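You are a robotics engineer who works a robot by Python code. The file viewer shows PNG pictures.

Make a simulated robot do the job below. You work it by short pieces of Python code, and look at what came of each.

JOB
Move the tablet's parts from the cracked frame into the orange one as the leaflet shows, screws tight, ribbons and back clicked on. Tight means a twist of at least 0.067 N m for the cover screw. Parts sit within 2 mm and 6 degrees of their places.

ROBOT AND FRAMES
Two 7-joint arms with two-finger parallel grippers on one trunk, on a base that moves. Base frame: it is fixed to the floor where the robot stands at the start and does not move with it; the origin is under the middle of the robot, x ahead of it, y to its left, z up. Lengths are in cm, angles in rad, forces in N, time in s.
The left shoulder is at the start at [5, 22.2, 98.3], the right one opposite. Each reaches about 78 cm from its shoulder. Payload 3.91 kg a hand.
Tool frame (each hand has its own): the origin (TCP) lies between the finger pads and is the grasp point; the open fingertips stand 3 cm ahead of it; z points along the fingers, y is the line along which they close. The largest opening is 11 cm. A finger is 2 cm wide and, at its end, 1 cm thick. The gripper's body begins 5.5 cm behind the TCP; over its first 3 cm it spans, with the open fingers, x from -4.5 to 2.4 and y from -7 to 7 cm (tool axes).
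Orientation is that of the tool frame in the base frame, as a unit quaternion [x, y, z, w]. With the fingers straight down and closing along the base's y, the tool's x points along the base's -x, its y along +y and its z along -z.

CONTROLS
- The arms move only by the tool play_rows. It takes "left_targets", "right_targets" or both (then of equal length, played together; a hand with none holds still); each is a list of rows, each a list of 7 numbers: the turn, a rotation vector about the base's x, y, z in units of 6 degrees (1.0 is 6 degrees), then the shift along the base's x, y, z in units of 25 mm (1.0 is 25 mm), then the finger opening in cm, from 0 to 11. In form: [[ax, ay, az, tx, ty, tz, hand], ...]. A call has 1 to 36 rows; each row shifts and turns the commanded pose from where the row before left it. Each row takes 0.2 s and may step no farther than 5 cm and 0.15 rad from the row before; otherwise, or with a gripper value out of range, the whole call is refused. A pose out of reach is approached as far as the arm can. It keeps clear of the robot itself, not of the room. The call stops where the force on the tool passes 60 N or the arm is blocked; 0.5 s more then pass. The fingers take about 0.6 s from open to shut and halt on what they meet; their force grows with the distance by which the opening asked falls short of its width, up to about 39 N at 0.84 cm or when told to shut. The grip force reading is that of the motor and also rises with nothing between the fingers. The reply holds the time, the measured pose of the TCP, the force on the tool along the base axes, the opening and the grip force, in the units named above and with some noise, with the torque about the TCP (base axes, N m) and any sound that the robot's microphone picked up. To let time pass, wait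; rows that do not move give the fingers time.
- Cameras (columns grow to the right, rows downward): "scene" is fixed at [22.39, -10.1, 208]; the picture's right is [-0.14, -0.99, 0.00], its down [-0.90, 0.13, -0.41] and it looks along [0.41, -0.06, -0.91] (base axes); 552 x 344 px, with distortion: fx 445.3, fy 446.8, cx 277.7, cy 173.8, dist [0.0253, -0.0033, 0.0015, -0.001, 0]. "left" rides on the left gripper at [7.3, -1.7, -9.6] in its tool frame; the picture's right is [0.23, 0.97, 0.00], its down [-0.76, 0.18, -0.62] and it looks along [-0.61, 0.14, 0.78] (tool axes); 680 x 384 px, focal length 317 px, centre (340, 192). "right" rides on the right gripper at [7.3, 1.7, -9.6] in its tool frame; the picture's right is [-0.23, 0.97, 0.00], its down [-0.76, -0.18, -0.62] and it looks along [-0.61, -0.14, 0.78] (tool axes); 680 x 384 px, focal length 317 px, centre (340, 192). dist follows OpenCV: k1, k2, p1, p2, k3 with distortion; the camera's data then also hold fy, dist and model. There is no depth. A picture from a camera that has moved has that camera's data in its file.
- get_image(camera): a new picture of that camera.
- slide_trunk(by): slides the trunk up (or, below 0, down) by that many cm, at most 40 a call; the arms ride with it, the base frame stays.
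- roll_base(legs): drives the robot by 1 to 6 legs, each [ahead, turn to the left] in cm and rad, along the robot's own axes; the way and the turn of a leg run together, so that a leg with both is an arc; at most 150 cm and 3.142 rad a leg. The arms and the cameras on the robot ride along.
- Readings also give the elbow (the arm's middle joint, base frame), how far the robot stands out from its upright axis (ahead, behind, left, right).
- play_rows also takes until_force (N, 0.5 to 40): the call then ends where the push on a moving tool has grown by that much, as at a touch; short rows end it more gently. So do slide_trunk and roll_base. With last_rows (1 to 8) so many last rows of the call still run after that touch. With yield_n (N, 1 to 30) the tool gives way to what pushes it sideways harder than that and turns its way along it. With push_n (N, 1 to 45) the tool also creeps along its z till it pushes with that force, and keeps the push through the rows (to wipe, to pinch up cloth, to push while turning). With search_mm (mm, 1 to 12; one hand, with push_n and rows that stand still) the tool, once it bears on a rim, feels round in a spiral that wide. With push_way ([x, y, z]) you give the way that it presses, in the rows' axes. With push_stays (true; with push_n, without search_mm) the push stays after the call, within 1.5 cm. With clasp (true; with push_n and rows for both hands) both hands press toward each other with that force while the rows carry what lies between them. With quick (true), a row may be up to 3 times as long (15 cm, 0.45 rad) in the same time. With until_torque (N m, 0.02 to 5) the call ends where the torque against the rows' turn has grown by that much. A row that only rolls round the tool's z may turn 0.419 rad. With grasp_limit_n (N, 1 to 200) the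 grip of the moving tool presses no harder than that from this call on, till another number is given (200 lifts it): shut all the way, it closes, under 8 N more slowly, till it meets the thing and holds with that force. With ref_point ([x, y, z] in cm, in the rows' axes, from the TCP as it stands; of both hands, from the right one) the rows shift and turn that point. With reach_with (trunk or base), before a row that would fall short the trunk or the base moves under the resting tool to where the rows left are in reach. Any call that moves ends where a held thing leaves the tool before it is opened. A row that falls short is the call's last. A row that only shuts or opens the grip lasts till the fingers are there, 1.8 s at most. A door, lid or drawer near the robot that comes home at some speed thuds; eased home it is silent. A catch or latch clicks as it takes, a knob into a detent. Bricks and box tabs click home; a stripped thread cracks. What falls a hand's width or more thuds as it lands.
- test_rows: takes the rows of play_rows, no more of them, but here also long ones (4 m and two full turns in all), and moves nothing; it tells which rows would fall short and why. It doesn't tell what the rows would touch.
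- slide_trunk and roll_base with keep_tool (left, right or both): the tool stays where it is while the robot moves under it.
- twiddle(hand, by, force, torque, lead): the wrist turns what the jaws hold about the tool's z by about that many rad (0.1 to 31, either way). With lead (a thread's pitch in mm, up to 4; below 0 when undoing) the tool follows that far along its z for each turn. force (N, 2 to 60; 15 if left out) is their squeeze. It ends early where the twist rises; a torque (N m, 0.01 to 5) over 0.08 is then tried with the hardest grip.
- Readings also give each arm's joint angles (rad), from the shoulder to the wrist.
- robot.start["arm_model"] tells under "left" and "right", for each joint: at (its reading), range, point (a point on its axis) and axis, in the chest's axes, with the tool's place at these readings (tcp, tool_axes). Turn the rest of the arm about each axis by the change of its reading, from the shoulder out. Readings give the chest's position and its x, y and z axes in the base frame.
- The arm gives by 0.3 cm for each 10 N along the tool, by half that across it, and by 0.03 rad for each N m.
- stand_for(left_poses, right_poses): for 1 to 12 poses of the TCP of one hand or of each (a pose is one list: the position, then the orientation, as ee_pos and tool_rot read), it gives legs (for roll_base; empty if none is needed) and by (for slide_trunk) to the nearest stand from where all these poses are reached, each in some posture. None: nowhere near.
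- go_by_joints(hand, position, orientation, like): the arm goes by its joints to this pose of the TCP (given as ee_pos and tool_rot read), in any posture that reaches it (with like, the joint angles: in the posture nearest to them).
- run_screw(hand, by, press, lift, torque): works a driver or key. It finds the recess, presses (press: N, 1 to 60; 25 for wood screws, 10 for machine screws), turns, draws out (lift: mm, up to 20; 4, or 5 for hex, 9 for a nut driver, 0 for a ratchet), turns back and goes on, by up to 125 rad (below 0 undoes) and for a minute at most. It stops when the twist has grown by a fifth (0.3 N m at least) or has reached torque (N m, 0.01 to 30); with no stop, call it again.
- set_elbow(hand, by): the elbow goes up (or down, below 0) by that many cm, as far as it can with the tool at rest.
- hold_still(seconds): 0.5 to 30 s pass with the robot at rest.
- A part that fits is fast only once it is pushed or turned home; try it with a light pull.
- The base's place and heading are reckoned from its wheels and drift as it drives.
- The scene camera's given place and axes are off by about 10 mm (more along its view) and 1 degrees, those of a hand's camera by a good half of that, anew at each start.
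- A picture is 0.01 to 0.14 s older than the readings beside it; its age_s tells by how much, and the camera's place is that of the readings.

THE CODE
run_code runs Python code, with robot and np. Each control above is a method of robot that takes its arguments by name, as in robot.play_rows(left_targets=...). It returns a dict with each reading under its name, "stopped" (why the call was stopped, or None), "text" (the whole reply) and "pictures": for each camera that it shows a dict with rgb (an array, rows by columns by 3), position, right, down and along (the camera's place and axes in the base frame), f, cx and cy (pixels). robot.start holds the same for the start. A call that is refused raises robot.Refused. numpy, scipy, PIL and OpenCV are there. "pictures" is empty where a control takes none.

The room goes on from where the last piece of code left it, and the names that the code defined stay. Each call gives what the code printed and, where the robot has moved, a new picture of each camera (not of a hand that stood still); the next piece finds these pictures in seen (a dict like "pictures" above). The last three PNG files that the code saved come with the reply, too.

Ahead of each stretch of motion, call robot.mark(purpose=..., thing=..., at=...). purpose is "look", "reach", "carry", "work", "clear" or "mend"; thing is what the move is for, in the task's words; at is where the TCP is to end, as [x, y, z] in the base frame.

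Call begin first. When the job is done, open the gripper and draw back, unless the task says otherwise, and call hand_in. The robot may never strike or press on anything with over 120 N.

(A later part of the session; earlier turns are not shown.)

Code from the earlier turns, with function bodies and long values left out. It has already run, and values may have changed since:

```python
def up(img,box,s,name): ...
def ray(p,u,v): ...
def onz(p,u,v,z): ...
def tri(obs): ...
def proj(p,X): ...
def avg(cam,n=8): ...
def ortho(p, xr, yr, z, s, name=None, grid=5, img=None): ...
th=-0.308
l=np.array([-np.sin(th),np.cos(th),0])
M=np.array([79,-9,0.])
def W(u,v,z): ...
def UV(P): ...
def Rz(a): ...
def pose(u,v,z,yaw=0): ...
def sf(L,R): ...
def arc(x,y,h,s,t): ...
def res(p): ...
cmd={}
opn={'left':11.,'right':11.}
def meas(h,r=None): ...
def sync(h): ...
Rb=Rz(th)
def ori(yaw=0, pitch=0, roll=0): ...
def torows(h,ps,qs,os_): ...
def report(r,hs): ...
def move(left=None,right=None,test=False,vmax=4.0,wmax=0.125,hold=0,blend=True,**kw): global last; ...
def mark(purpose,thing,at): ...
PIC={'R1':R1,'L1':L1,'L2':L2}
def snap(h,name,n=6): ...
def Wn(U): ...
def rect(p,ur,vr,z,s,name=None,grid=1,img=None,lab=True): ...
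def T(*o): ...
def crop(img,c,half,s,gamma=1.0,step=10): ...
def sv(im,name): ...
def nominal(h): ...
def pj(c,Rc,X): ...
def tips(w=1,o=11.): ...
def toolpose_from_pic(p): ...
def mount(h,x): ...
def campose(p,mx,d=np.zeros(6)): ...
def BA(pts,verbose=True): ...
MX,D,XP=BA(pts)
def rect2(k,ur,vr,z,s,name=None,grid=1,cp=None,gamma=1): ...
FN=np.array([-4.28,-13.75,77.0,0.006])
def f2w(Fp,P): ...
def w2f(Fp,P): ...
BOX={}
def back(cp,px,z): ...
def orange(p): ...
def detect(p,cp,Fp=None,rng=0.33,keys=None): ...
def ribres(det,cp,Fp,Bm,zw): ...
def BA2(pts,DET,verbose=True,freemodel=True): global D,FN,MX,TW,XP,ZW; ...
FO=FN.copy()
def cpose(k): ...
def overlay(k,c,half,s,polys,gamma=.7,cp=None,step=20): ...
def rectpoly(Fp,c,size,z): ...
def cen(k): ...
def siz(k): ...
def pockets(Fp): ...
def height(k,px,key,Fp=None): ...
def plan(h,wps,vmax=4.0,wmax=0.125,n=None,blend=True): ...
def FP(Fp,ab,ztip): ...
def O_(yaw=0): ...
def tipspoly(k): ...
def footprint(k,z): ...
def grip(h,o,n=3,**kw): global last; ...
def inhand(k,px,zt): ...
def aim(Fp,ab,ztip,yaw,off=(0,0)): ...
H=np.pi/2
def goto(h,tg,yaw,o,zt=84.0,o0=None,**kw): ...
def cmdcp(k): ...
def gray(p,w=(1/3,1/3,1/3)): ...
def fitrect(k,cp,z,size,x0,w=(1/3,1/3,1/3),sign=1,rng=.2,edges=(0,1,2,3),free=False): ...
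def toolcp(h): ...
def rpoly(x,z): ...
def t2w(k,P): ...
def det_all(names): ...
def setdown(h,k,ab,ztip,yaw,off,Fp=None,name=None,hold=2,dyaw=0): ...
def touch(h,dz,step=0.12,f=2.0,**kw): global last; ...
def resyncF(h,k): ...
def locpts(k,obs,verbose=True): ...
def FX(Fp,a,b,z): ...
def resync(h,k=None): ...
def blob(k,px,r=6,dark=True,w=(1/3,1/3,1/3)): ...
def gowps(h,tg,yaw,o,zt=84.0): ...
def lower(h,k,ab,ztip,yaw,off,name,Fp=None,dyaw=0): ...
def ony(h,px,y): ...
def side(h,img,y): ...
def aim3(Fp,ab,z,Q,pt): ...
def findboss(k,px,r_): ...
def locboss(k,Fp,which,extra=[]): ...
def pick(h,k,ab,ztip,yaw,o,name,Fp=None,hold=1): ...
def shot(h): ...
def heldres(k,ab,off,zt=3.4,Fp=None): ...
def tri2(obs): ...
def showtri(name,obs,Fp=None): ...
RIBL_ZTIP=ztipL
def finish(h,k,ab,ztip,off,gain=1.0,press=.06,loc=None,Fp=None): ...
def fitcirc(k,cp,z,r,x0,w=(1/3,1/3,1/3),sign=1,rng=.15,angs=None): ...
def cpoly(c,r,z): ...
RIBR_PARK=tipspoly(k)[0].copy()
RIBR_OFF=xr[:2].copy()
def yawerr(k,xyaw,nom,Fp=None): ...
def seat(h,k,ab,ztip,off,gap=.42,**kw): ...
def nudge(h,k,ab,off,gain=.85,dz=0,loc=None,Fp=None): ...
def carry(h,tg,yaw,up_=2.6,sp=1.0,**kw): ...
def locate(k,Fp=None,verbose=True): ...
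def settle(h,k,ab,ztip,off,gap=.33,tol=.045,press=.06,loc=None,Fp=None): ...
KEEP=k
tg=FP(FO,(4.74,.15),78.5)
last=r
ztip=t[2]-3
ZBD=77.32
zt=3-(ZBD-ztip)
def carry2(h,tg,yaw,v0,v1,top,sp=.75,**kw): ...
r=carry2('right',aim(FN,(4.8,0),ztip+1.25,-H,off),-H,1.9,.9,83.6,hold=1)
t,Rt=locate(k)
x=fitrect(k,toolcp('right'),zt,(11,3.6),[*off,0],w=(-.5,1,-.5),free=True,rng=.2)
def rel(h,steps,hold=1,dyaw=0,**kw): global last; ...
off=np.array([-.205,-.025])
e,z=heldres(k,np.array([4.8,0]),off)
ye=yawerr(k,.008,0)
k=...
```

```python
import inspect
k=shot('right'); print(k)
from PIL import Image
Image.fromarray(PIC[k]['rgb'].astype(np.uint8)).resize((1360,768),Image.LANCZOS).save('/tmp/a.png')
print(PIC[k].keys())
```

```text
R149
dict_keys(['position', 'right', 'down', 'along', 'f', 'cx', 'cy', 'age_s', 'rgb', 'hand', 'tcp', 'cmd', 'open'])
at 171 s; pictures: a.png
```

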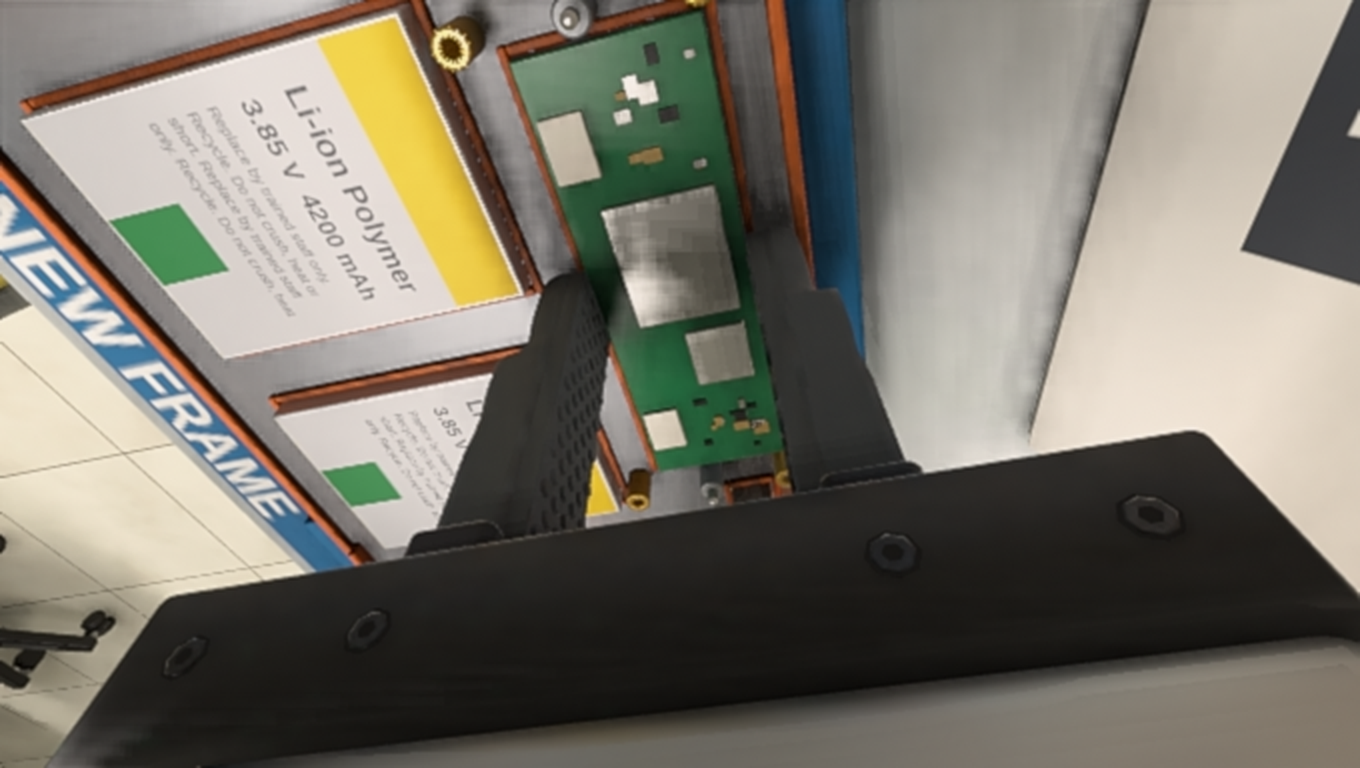

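```python
s=avg('scene',8)
print(type(s), s.keys() if isinstance(s,dict) else None)
im=s['rgb'] if isinstance(s,dict) else s
Image.fromarray(np.clip(im,0,255).astype(np.uint8)).resize((552*3,344*3),Image.LANCZOS).save('/tmp/scene.png')
print(BOX, FN, FO, RIBR_PARK, RIBR_OFF, RIBL_ZTIP)
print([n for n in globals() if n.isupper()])
```

```text
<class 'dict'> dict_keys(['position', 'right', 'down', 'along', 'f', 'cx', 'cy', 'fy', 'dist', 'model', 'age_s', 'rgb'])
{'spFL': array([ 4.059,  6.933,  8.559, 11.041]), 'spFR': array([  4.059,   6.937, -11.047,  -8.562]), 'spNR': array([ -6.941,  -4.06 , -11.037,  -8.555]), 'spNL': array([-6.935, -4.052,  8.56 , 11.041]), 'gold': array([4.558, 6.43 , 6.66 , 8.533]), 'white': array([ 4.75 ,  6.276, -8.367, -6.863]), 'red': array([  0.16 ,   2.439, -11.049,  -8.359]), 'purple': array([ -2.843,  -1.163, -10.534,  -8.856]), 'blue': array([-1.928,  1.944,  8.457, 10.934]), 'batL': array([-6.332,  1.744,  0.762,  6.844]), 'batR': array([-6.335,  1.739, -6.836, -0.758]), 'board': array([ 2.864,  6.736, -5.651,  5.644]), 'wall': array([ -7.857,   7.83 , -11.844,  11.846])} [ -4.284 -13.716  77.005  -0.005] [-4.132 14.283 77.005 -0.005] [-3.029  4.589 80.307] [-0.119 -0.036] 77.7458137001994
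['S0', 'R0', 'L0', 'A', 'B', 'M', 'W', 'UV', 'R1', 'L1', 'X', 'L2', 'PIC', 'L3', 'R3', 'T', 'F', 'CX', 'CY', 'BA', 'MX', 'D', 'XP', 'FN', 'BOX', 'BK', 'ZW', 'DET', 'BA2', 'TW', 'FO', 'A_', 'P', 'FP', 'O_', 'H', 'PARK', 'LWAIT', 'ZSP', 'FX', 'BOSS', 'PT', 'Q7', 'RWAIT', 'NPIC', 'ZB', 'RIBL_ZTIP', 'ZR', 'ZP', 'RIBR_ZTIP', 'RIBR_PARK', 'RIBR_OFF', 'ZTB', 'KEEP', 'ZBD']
at 171 s; pictures: scene.png
```

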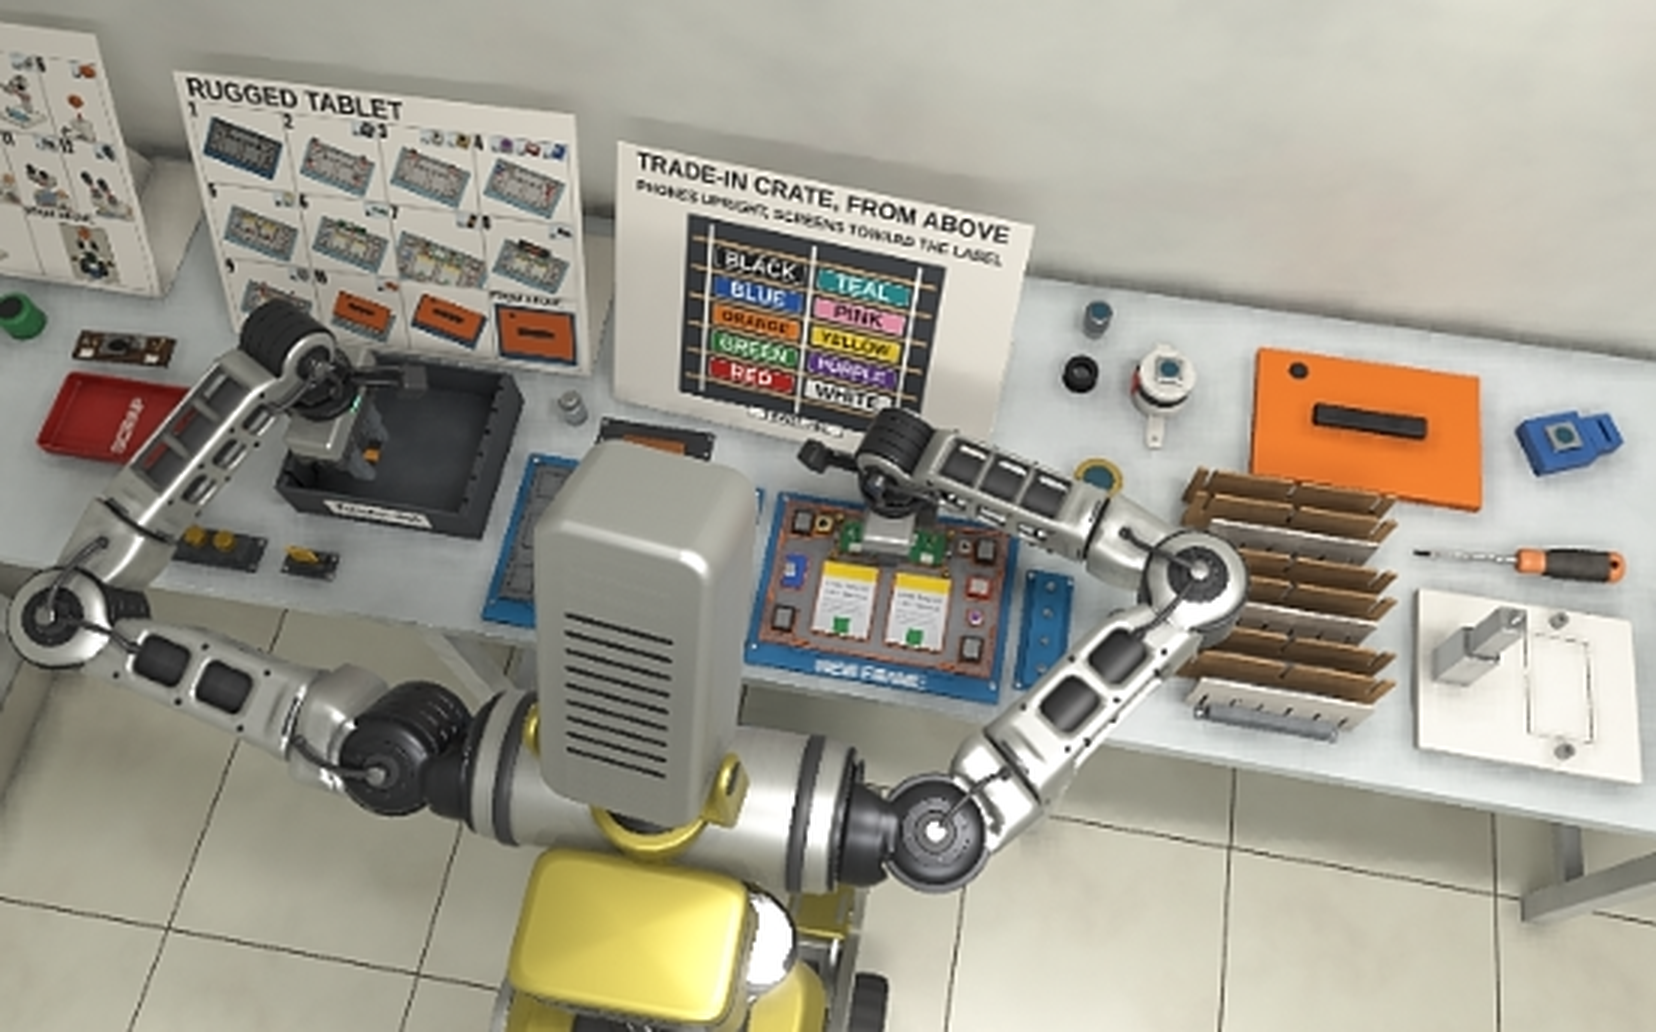

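```python
print(list(PIC.keys()))
k=shot('left');print(k)
Image.fromarray(PIC[k]['rgb'].astype(np.uint8)).resize((1360,768),Image.LANCZOS).save('/tmp/a.png')
print(KEEP if not isinstance(KEEP,dict) else KEEP.keys())
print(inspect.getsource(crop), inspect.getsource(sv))
```

```text
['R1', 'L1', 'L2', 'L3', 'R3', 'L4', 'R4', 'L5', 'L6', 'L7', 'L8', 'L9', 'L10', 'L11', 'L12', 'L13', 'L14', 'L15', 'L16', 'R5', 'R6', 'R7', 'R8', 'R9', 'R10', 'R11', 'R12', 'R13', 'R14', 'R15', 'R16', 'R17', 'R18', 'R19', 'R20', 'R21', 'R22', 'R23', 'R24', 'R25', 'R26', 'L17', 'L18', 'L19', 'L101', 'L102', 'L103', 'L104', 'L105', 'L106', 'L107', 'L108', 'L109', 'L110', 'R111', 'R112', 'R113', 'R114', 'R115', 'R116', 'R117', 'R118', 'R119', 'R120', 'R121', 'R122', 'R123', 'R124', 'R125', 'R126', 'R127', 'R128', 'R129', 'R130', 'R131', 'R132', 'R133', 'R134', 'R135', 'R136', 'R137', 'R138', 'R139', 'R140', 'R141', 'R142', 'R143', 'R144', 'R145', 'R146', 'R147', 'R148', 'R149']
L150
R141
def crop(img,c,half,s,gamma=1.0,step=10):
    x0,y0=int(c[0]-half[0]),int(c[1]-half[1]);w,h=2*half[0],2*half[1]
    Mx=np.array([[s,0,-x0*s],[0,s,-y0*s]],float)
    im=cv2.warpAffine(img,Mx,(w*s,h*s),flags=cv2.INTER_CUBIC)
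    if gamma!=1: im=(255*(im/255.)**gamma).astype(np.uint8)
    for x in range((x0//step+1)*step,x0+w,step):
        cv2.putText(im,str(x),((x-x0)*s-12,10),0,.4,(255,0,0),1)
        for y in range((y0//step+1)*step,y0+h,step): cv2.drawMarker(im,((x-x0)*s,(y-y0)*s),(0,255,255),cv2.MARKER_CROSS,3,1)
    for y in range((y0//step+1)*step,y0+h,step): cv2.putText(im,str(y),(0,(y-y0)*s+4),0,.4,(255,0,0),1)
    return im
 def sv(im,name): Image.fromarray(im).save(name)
at 171 s; pictures: a.png
```

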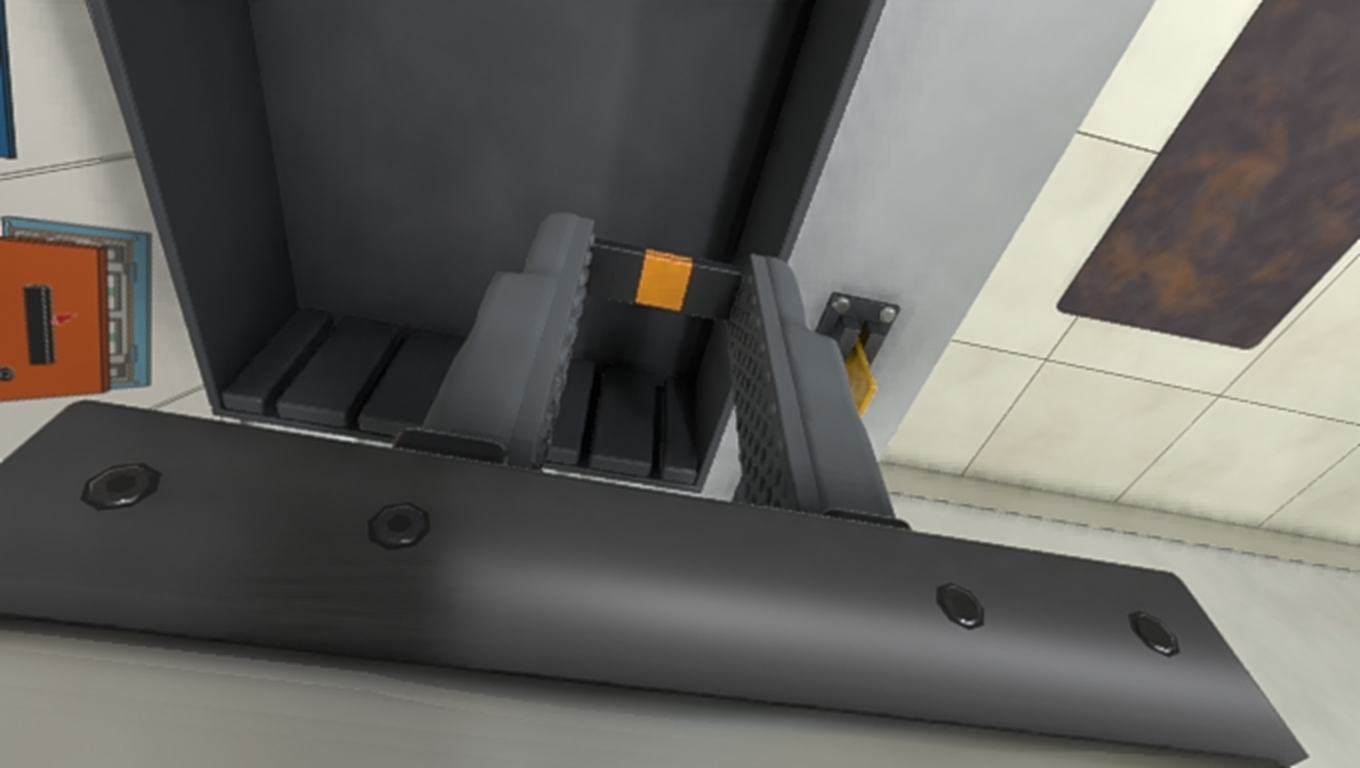

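```python
locate('R149'); resync('right','R149')
tg=W(*RIBR_PARK)+[0,0,1.3]
mark('clear','board',cmd['right'][0]+[0,0,1.3])
grip('right',3.87,n=2)
mark('reach','right ribbon',tg)
r=move(right=gowps('right',tg,-H,4.2,zt=83.5),hold=1)
k=shot('right');print(k)
```

```text
Traceback (most recent call last):
  File "code101", line 2, in <module>
    locate('R149'); resync('right','R149')
    ~~~~~~^^^^^^^^
  File "code87", line 4, in locate
    t0,R0_=toolpose_from_pic(p);c,Rc=mount(h,MX[h])
           ~~~~~~~~~~~~~~~~~^^^
  File "code15", line 8, in toolpose_from_pic
    Rt=Rw*Rc.inv();t=UV(p['position'])-Rt.apply(c)
                     ~~^^^^^^^^^^^^^^^
  File "code5", line 8, in UV
    def UV(P): d=np.array(P)-M; return np.array([d@n,d@l,d[2]])
                                                 ~^~
numpy._core._exceptions._UFuncNoLoopError: ufunc 'matmul' did not contain a loop with signature matching types (dtype('float64'), dtype('<U17')) -> None
at 171 s; pictures: none, as the robot has not moved
```

```python
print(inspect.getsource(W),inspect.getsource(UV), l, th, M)
n=np.array([np.cos(th),np.sin(th),0.]) if len(l)==3 else np.array([np.cos(th),np.sin(th)])
print(n, Rb.apply([1,0,0]), UV(cmd['left'][0]), UV(cmd['right'][0]))
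import builtins
def _globs(fn):
    out=set()
    def rec(c):
        import dis
        for i in dis.get_instructions(c):
            if i.opname=='LOAD_GLOBAL': out.add(i.argval)
        for x in c.co_consts:
            if hasattr(x,'co_code'): rec(x)
    rec(fn.__code__);return out
_all=set()
for _n,_v in list(globals().items()):
    if inspect.isfunction(_v) and _v.__code__.co_filename.startswith('code'): _all|={(g) for g in _globs(_v)}
print(sorted(g for g in _all if not hasattr(builtins,g) and not inspect.isfunction(globals().get(g))))
```

```text
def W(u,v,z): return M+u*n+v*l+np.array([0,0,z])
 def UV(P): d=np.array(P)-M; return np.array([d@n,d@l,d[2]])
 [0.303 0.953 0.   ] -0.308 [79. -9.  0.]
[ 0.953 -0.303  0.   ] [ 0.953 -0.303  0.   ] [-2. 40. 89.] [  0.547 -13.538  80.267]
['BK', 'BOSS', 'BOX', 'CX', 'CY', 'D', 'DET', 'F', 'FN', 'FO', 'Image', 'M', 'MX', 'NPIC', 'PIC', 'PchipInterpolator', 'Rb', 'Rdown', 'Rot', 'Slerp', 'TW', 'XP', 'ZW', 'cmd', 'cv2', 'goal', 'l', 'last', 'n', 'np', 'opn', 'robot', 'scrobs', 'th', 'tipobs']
at 171 s; pictures: none, as the robot has not moved
```

```python
locate('R149'); resync('right','R149')
tg=W(*RIBR_PARK)+[0,0,1.3]
mark('clear','board',cmd['right'][0]+[0,0,1.3])
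grip('right',3.87,n=2)
mark('reach','right ribbon',tg)
r=move(right=gowps('right',tg,-H,4.2,zt=83.5),hold=1)
k=shot('right');print(k)
```

```text
R149 n 122 rms 0.0059 d [ 0.126  0.177 -0.216 -0.     0.01   0.001] sd [0.004 0.007 0.014] 
  tcp [  0.567 -13.495  80.237] minus cmd [ 0.02   0.043 -0.03 ] rot [0.    0.008 0.001]
t=171.5 stop=None
 right uvz=[  0.335 -13.588  80.46 ] err=[-0.232 -0.092  0.223] rerr=[-0.001 -0.002 -0.   ] F=[-2.6 -1.8  3.8] T=[-0.01 -0.04 -0.01] op=3.88 g=0.0 j=[ 1.73  0.74 -1.72  2.02 -1.49  1.48 -0.3 ]
  >> right joints allow a turn about the tool's z of: [3.316, -2.618]
t=173.8 stop=None
 right uvz=[-3.28   4.372 81.83 ] err=[-0.25  -0.218  0.223] rerr=[-0.004 -0.002 -0.   ] F=[ 0.4 -0.7 -0.2] T=[-0.01 -0.01 -0.01] op=4.23 g=0.1 j=[ 1.75  0.15 -1.67  1.78 -1.41  1.47  0.05]
  >> right joints allow a turn about the tool's z of: [3.665, -2.967]
R151
at 174 s; pictures: scene, right
```

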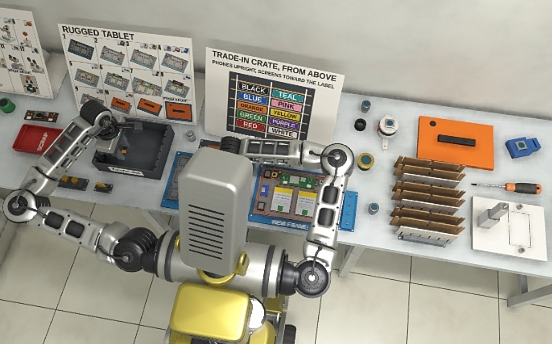

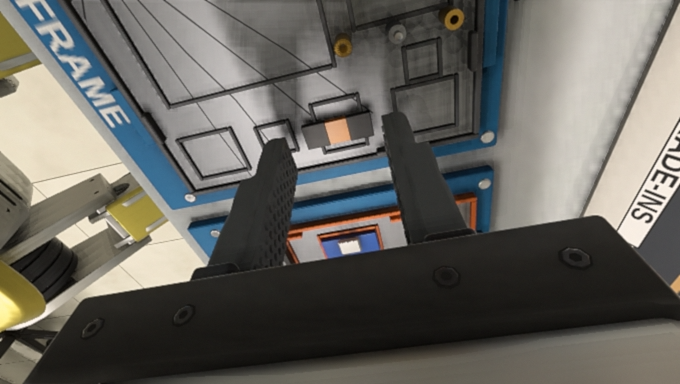

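```python
k='R151'
locboss(k,FO,[0,1])
ZT=77.09+.28
x=fitrect(k,cpose(k),ZT,(3.4,1.2),(RIBR_PARK[0],RIBR_PARK[1]+.1,0),sign=-1,free=True)
xo=fitrect(k,cpose(k),ZT,(1.0,1.2),(x[0],x[1],x[2]),w=(1,0,-1),free=True)
sv(overlay(k,(340,130),(70,45),9,[(rpoly(x,ZT),(0,255,0)),(rpoly(xo,ZT),(0,0,255))]+[(p_,(255,0,255)) for p_ in ([] )]),'/tmp/a.png')
```

```text
[array([453.945,  19.169]), array([342.484,  47.991])]
R151 res px [-0.2 -0.1  0.3 -0.1] d [ 0.15   0.132 -0.113  0.    -0.    -0.   ] 
  tcp [-3.108  4.54  81.687] minus cmd [-0.079 -0.05   0.08 ]
fit R151 [-3.058  4.869 -0.015  3.405  1.229] n 34 med res 0.0072
fit R151 [-3.072  4.87  -0.004  1.061  1.2  ] n 22 med res 0.0023
at 174 s; pictures: a.png
```

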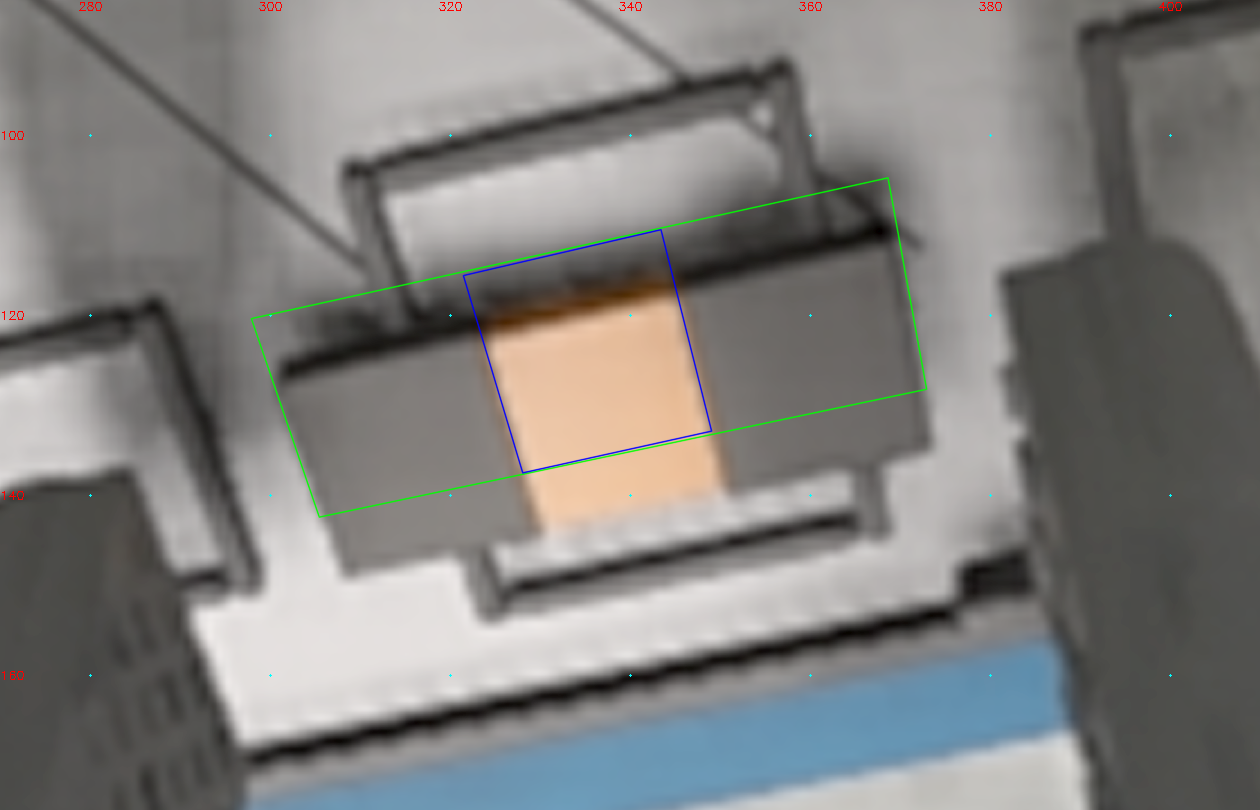

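```python
xo=fitrect(k,cpose(k),ZT,(1.05,1.2),(-3.06,4.45,0),w=(1,0,-1),free=True)
x=fitrect(k,cpose(k),ZT,(3.4,1.2),xo[:3],sign=-1,free=True,edges=(0,1,2))
sv(overlay(k,(340,130),(70,45),9,[(rpoly(x,ZT),(0,255,0)),(rpoly(xo,ZT),(0,0,255))]),'/tmp/a.png')
```

```text
fit R151 [-3.073  4.532 -0.004  1.066  1.281] n 48 med res 0.0014
fit R151 [-3.064  4.453 -0.008  3.398  1.214] n 33 med res 0.005
at 174 s; pictures: a.png
```

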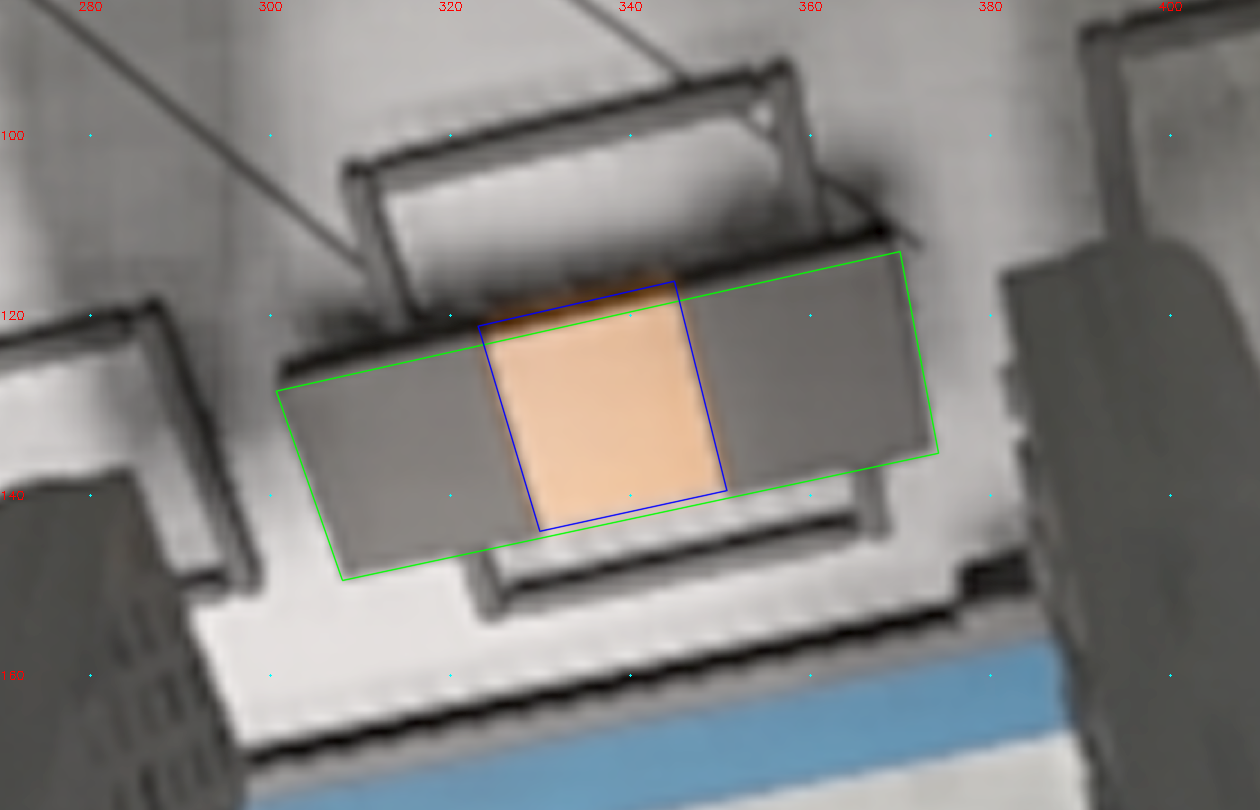

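```python
resync('right',k)
tg=W(-3.05,4.58,80.36)
mark('reach','right ribbon',tg)
dz=cmd['right'][0][2]-tg[2]
move(right=[(tg+[0,0,dz*.7],O_(-H),None,.6),(tg,None,None,.5)],hold=1)
grip('right',3.0)
k=shot('right');print(k)
locboss(k,FO,[0,1])
cp=toolcp('right')
for zt in (2.95,3.0):
    xo=fitrect(k,cp,zt,(1.2,1.05),(-.1,0,0),w=(1,0,-1),free=True)
sv(overlay(k,(352,140),(70,45),9,[(rpoly(xo,3.0),(0,0,255))],cp=cp),'/tmp/a.png')
```

```text
t=174.9 stop=None
 right uvz=[-3.029  4.409 80.48 ] err=[ 0.021 -0.171  0.12 ] rerr=[-0.004 -0.002 -0.   ] F=[ 0.4 -0.2  0.1] T=[-0.02  0.02  0.  ] op=4.23 g=0.1 j=[ 1.73  0.15 -1.69  1.78 -1.44  1.45  0.06]
  >> right joints allow a turn about the tool's z of: [2.967, -2.967]
t=175.9 stop=None
 right uvz=[-3.007  4.406 80.47 ] err=[ 0.043 -0.174  0.11 ] rerr=[-0.004 -0.002 -0.   ] F=[-0.6 -0.4  0.3] T=[-0.01 -0.03  0.03] op=3.33 g=14.9 j=[ 1.73  0.15 -1.69  1.78 -1.44  1.45  0.06]
  >> right joints allow a turn about the tool's z of: [2.967, -2.967]
R152
[array([463.045,  30.078]), array([341.255,  60.41 ])]
R152 res px [-0.3 -0.2  0.3  0.1] d [ 0.048  0.136 -0.158 -0.     0.001  0.001] 
  tcp [-3.021  4.6   80.32 ] minus cmd [ 0.029  0.02  -0.04 ]
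fit R152 [-0.05  -0.025 -0.     1.317  1.063] n 47 med res 0.0013
fit R152 [-0.079 -0.032 -0.     1.323  1.067] n 47 med res 0.0013
at 176 s; pictures: scene, right, a.png
```

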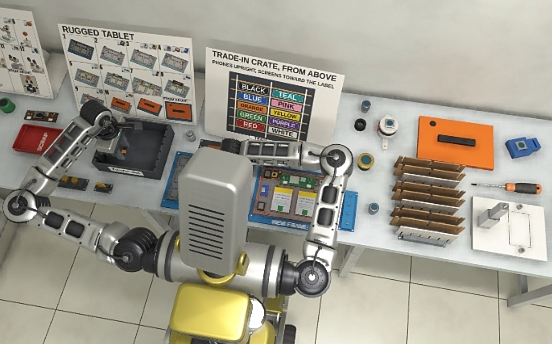

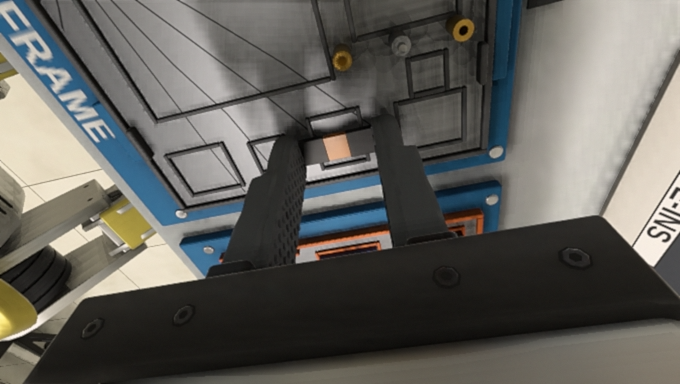

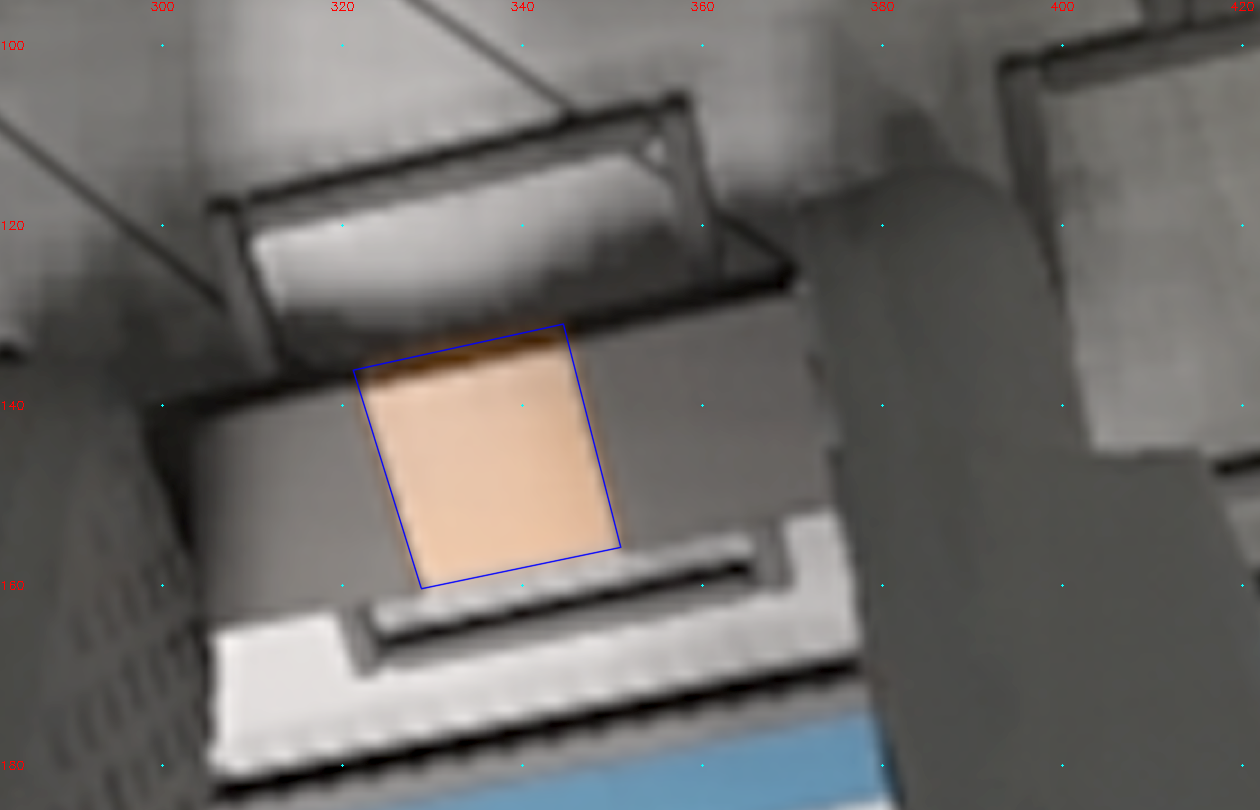

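```python
offR=(-.11,-.025)
resync('right',k)
tg=aim(FN,(2.3,-3.8),77.77+.95,-H,offR)
mark('carry','right ribbon',aim(FN,(2.3,-3.8),77.77,-H,offR))
carry2('right',tg,-H,1.2,.7,83.3,sp=.9,hold=1)
k=shot('right');locate(k)
xo=fitrect(k,toolcp('right'),2.95,(1.2,1.05),(-.1,0,0),w=(1,0,-1),free=True)
print(heldres(k,np.array((2.3,-3.8)),offR,zt=3.1))
sv(overlay(k,(350,120),(110,70),6,[(rectpoly(FN,(2.3,-3.8),(3.4,1.2),77.51-FN[2]),(0,255,0))]),'/tmp/a.png')
```

```text
t=178.8 stop=None
 right uvz=[ -2.157 -17.697  81.57 ] err=[-0.178 -0.278 -0.15 ] rerr=[-0.004 -0.002 -0.   ] F=[ 0.4 -0.1  0.3] T=[ 0.   -0.04 -0.01] op=3.33 g=15.1 j=[ 1.78  0.91 -1.72  2.15 -1.46  1.52 -0.33]
  >> right joints allow a turn about the tool's z of: [3.316, -2.618]
R153 n 153 rms 0.0105 d [ 0.235  0.197 -0.008 -0.002  0.002  0.002] sd [0.007 0.006 0.008] 
  tcp [ -1.894 -17.42   81.597] minus cmd [ 0.085 -0.001 -0.123] rot [-0.005  0.001  0.001]
fit R153 [-0.031 -0.024 -0.008  1.323  1.051] n 48 med res 0.0025
(array([ 0.083, -0.016]), np.float64(78.5973568957066))
at 179 s; pictures: scene, right, a.png
```

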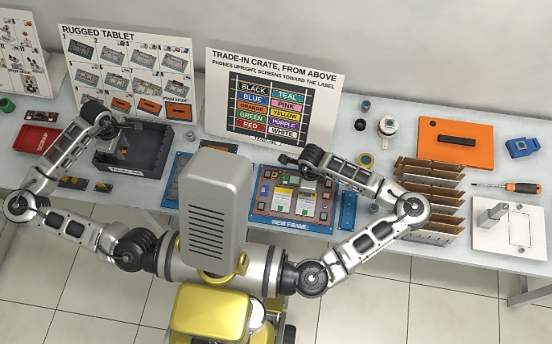

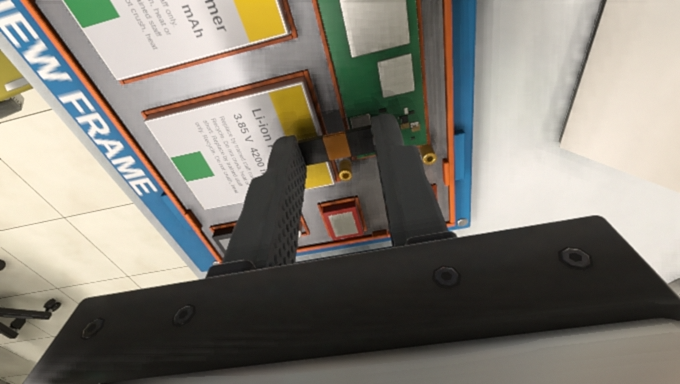

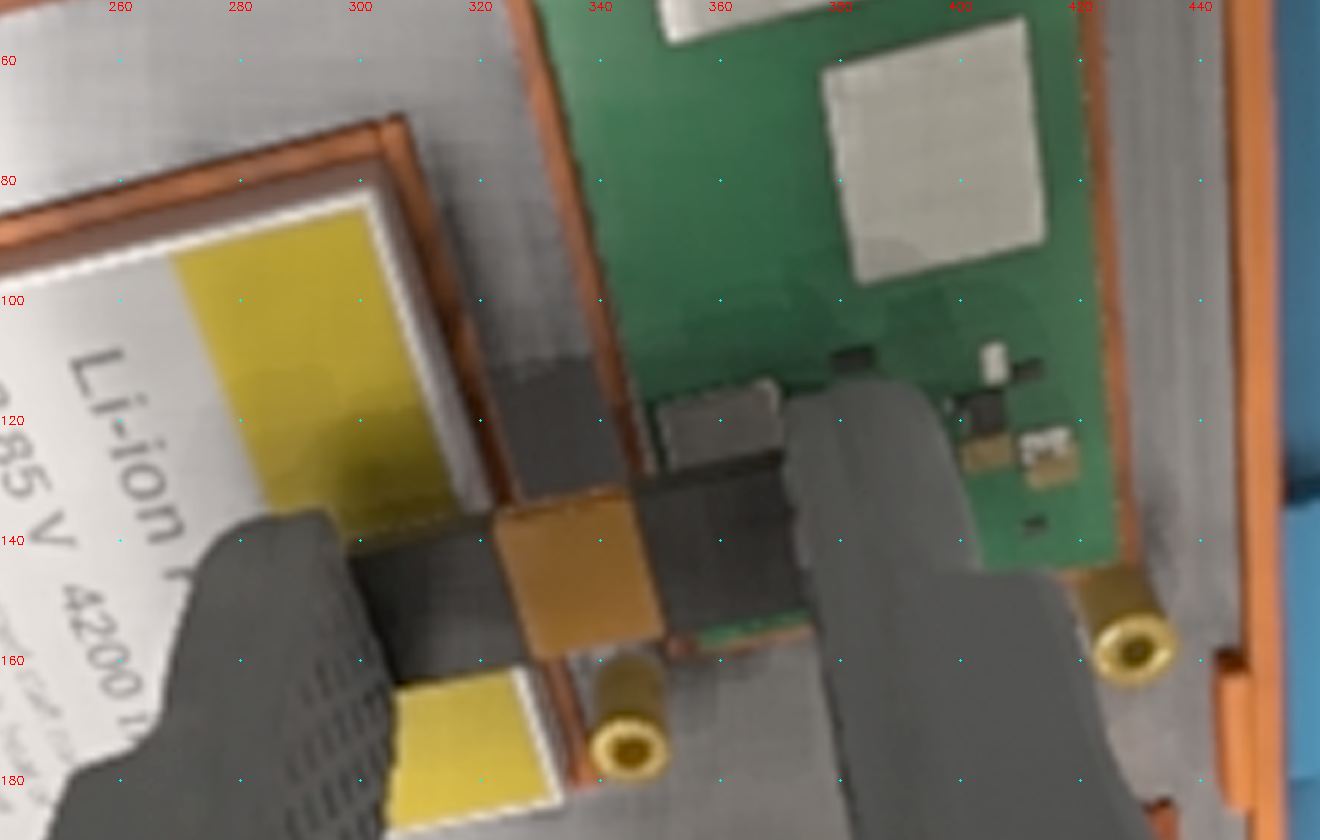

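```python
ims=[overlay(k,(350,130),(70,45),7,[(rectpoly(FN,(2.3,-3.8),(3.4,1.2),77.51),(0,255,0)),(rectpoly(FN,(2.3,-3.8),(3.4,1.2),76.89),(255,0,255))])]
sv(ims[0],'/tmp/a.png')
a_=rect2('R149',(-6,3),(-20,-7),76.89,70,gamma=.8)
sv(a_,'/tmp/b.png')
for kk in ('R141','R142','R143'):
    print(kk,tipspoly(kk)[0])
```

```text
R141 [-6.669 -9.878 80.141]
R142 [ 0.675 14.537 81.438]
R143 [ 0.623 14.478 80.379]
at 179 s; pictures: a.png, b.png
```

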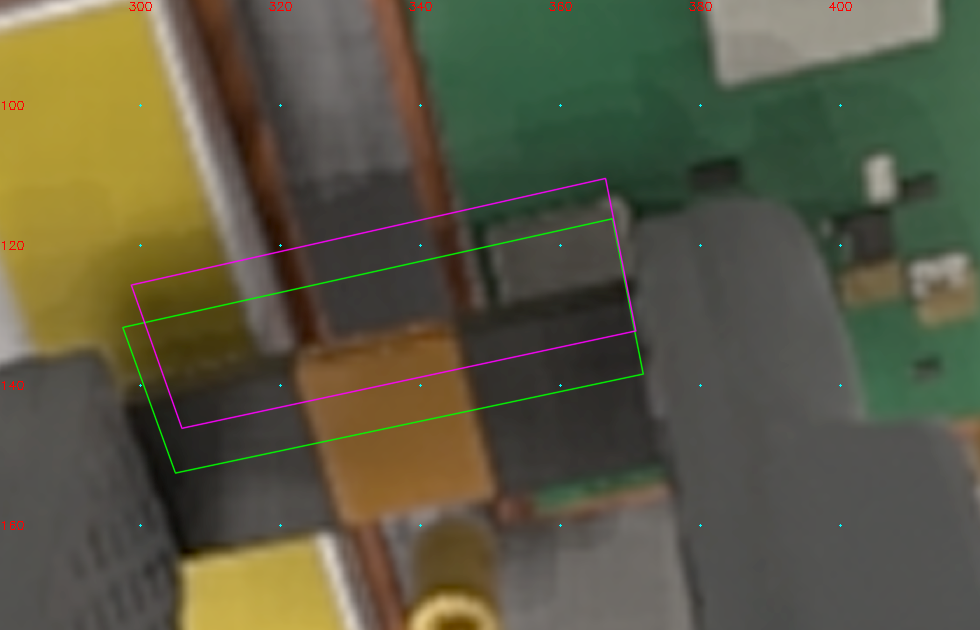

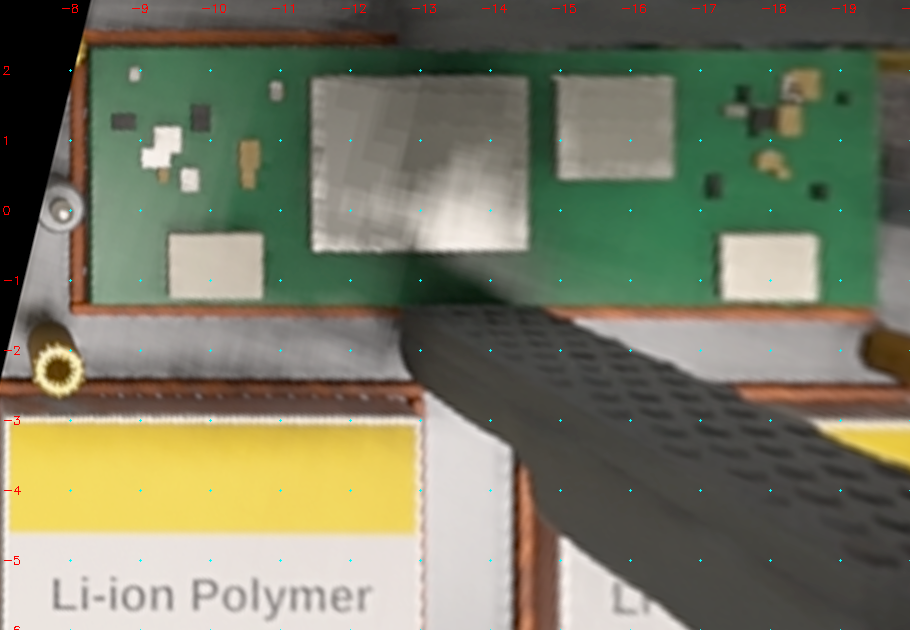

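```python
for kk in PIC:
    try:
        t_,R_=tipspoly(kk);print(kk,t_.round(2),round(PIC[kk]['open'],2),kk in D,end=' | ')
    except Exception as e: print(kk,'x',end=' | ')
```

```text
R1 x | L1 x | L2 x | L3 [-9.05 15.88 89.14] 11.02 True | R3 [ -8.89 -16.04  88.93] 10.99 True | L4 [-9.68 24.04 82.59] 3.06 False | R4 [ -9.85 -29.99  87.05] 10.99 True | L5 [-9.51 24.09 80.39] 2.11 False | L6 [-9.52 -3.84 81.02] 2.12 True | L7 [-9.57 -3.9  80.39] 2.12 True | L8 [ 1.55 24.07 82.23] 3.4 True | L9 [ 1.5  24.19 80.42] 2.53 False | L10 [ 1.39 -4.02 81.08] 2.53 True | L11 [ 1.31 -3.92 80.4 ] 2.53 True | L12 [ 0.32 14.32 81.3 ] 2.61 False | L13 [ 0.29 14.36 81.36] 1.51 False | L14 [ 8.54 14.27 80.38] 1.51 False | L15 [ 8.33 14.15 79.06] 1.51 True | L16 [ 8.33 14.3  79.14] 2.4 False | R5 [-9.68  4.6  80.56] 3.02 True | R6 [-9.63  4.6  80.54] 2.14 True | R7 [ -9.84 -23.51  81.37] 2.14 True | R8 [ -9.76 -23.4   80.49] 2.14 True | R9 [ 1.31  4.57 80.51] 3.42 True | R10 [ 1.19  4.49 80.45] 2.53 False | R11 [  1.2  -23.36  81.02] 2.53 True | R12 [  1.22 -23.43  80.52] 2.53 True | R13 [ 1.34  6.68 81.67] 2.49 True | R14 [  1.21 -23.46  81.41] 2.49 True | R15 [  1.18 -23.32  80.83] 2.49 True | R16 [  1.18 -23.3   80.84] 3.19 True | R17 [ 1.21  6.93 81.63] 1.98 True | R18 [ 1.41  6.79 80.75] 1.11 True | R19 [  1.4  -21.18  81.72] 1.11 True | R20 [  1.17 -21.41  81.01] 1.11 True | R21 [  1.14 -21.34  81.02] 1.11 True | R22 [  1.19 -21.11  80.92] 1.11 True | R23 [  1.19 -21.2   80.93] 1.11 True | R24 [  1.2  -20.79  81.22] 1.11 True | R25 [  1.18 -20.79  80.74] 1.11 True | R26 [  1.17 -20.79  80.63] 1.62 True | L17 [ 1.48 21.7  81.95] 2.18 True | L18 [ 1.36 21.64 80.73] 1.51 True | L19 [ 1.14 -6.46 81.76] 1.51 True | L101 [ 1.25 -6.43 80.9 ] 1.51 True | L102 [ 1.29 -6.42 80.74] 1.51 True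 | L103 [-4.19 24.21 80.29] 4.41 True | L104 [-4.14 24.17 80.34] 3.55 True | L105 [-4.12 -3.68 81.33] 3.55 True | L106 [-4.26 -3.78 80.71] 3.55 True | L107 [-4.23 -3.81 80.34] 3.55 True | L108 [-1.75 17.98 80.74] 4.12 True | L109 [-1.73 17.97 80.75] 3.33 True | L110 [-1.8  17.93 81.28] 3.33 True | R111 [-2.91  4.71 80.34] 2.65 True | R112 [-2.93  4.66 80.3 ] 1.95 True | R113 [ -3.1  -23.39  81.27] 1.95 True | R114 [ -2.96 -23.38  80.66] 1.95 True | R115 [ -2.99 -23.31  80.36] 1.95 True | R116 [ -3.   -23.3   80.37] 2.53 True | R117 [-6.11  4.74 80.39] 2.33 True | R118 [-6.19  4.73 80.38] 1.32 True | R119 [ -6.15 -23.27  81.32] 1.3 True | R120 [ -6.3  -23.25  80.76] 1.3 True | R121 [ -6.34 -23.25  80.35] 1.3 True | R122 [ -6.31 -23.25  80.33] 1.8 True | R123 [-1.92 10.61 80.81] 4.07 True | R124 [-1.91 10.61 80.81] 3.34 True | R125 [-3.03  4.59 80.31] 3.34 True | R126 [-6.89 10.35 80.29] 6.53 True | R127 [-6.83 10.48 80.41] 5.74 True | R128 [ -7.17 -17.68  81.33] 5.74 True | R129 [ -6.96 -17.38  80.83] 5.74 True | R130 [ -6.93 -17.49  80.78] 5.74 True | R131 [ -7.03 -17.5   80.48] 5.74 True | R132 [ -7.03 -17.5   80.47] 6.48 True | R133 [-6.41 18.16 80.34] 6.54 True | R134 [-6.58 18.21 80.44] 5.76 False | R135 [-6.97 -2.73 83.56] 5.31 True | R136 [-5.66 13.72 82.29] 7.59 True | R137 [-5.51 13.72 80.44] 5.72 True | R138 [-6.55 -9.79 81.22] 5.72 True | R139 [-6.54 -9.95 80.71] 5.72 True | R140 [-6.66 -9.89 80.37] 5.72 True | R141 [-6.67 -9.88 80.14] 6.42 True | R142 [ 0.67 14.54 81.44] 4.37 True | R143 [ 0.62 14.48 80.38] 4.37 True | R144 [ 0.68 14.53 80.64] 3.74 True | R145 [ 0.63 14.45 80.33] 3.52 True | R146 [  0.54 -13.53  81.54] 3.52 True | R147 [  0.56 -13.55  80.76] 3.52 True | R148 [  0.57 -13.5   80.24] 3.52 True | R149 [  0.57 -13.5   80.24] 3.52 True | L150 [-2.13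 40.04 88.81] 3.33 False | R151 [-3.11  4.54 81.69] 4.23 True | R152 [-3.02  4.6  80.32] 3.33 True | R153 [ -1.89 -17.42  81.6 ] 3.33 True |
at 179 s; pictures: none, as the robot has not moved
```

```python
ims=[]
for kk,b in (('L108',3.8),('R123',-3.8),('R117',-3.8),('L103',3.8)):
    try:
        c0=FX(FO,2.3,b,77.8)
        xo=fitrect(kk,cpose(kk),77.8,(1.06,1.2),(c0[0],c0[1],0),w=(1,0,-1),free=True)
        print('   frame',w2f(FO,[xo[0],xo[1],77.8])[0][:2])
    except Exception as e: print(kk,e)
for kk,b,Fp in (('R149',3.8,FN),('R149',-3.8,FN),('R147',3.8,FN),('R146',3.8,FN),('R142',3.8,FO),('R142',-3.8,FO)):
    for z in (77.4,77.5):
        c0=FX(Fp,3.55,b,z)
        xo=fitrect(kk,cpose(kk),z,(.95,1.35),(c0[0],c0[1],0),w=(1,0,0),free=True,rng=.3)
        print('   z',z,'frame',w2f(Fp,[xo[0],xo[1],z])[0][:2])
sv(np.hstack([rect2('R123',(-5,2),(7,14),77.8,80),rect2('L108',(-5,2),(14.5,21.5),77.8,80)]),'/tmp/a.png')
```

```text
fit L108 [-1.786 18.074 -0.007  1.055  1.315] n 48 med res 0.002
   frame [2.326 3.804]
fit R123 [-1.83  10.533 -0.002  1.069  1.305] n 48 med res 0.0022
   frame [ 2.323 -3.738]
R117 too many indices for array: array is 1-dimensional, but 2 were indexed
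L103 too many indices for array: array is 1-dimensional, but 2 were indexed
fit R149 [-0.675 -9.935  0.008  0.888  1.277] n 48 med res 0.0027
   z 77.4 frame [3.588 3.801]
fit R149 [-0.651 -9.906  0.008  0.881  1.267] n 48 med res 0.0027
   z 77.5 frame [3.613 3.83 ]
fit R149 [ -0.689 -17.528   0.003   0.9     1.312] n 48 med res 0.0025
   z 77.4 frame [ 3.616 -3.792]
fit R149 [ -0.664 -17.438   0.003   0.893   1.302] n 48 med res 0.0025
   z 77.5 frame [ 3.64  -3.702]
fit R147 [ -0.781 -10.134   0.009   0.919   1.33 ] n 48 med res 0.003
   z 77.4 frame [3.483 3.602]
fit R147 [ -0.757 -10.105   0.009   0.911   1.32 ] n 48 med res 0.0029
   z 77.5 frame [3.507 3.631]
fit R146 [ -0.946 -10.032  -0.003   0.969   0.81 ] n 41 med res 0.0021
   z 77.4 frame [3.318 3.703]
fit R146 [-0.925 -9.744  0.012  0.963  1.319] n 23 med res 0.0041
   z 77.5 frame [3.337 3.991]
fit R142 [-0.58  18.018 -0.006  0.903  1.298] n 48 med res 0.0027
   z 77.4 frame [3.531 3.754]
fit R142 [-0.558 18.045 -0.006  0.897  1.289] n 48 med res 0.0027
   z 77.5 frame [3.554 3.781]
fit R142 [-0.634 10.376  0.011  0.905  1.292] n 48 med res 0.0029
   z 77.4 frame [ 3.519 -3.888]
fit R142 [-0.611 10.46   0.011  0.899  1.282] n 48 med res 0.0029
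   z 77.5 frame [ 3.542 -3.804]
at 179 s; pictures: a.png
```

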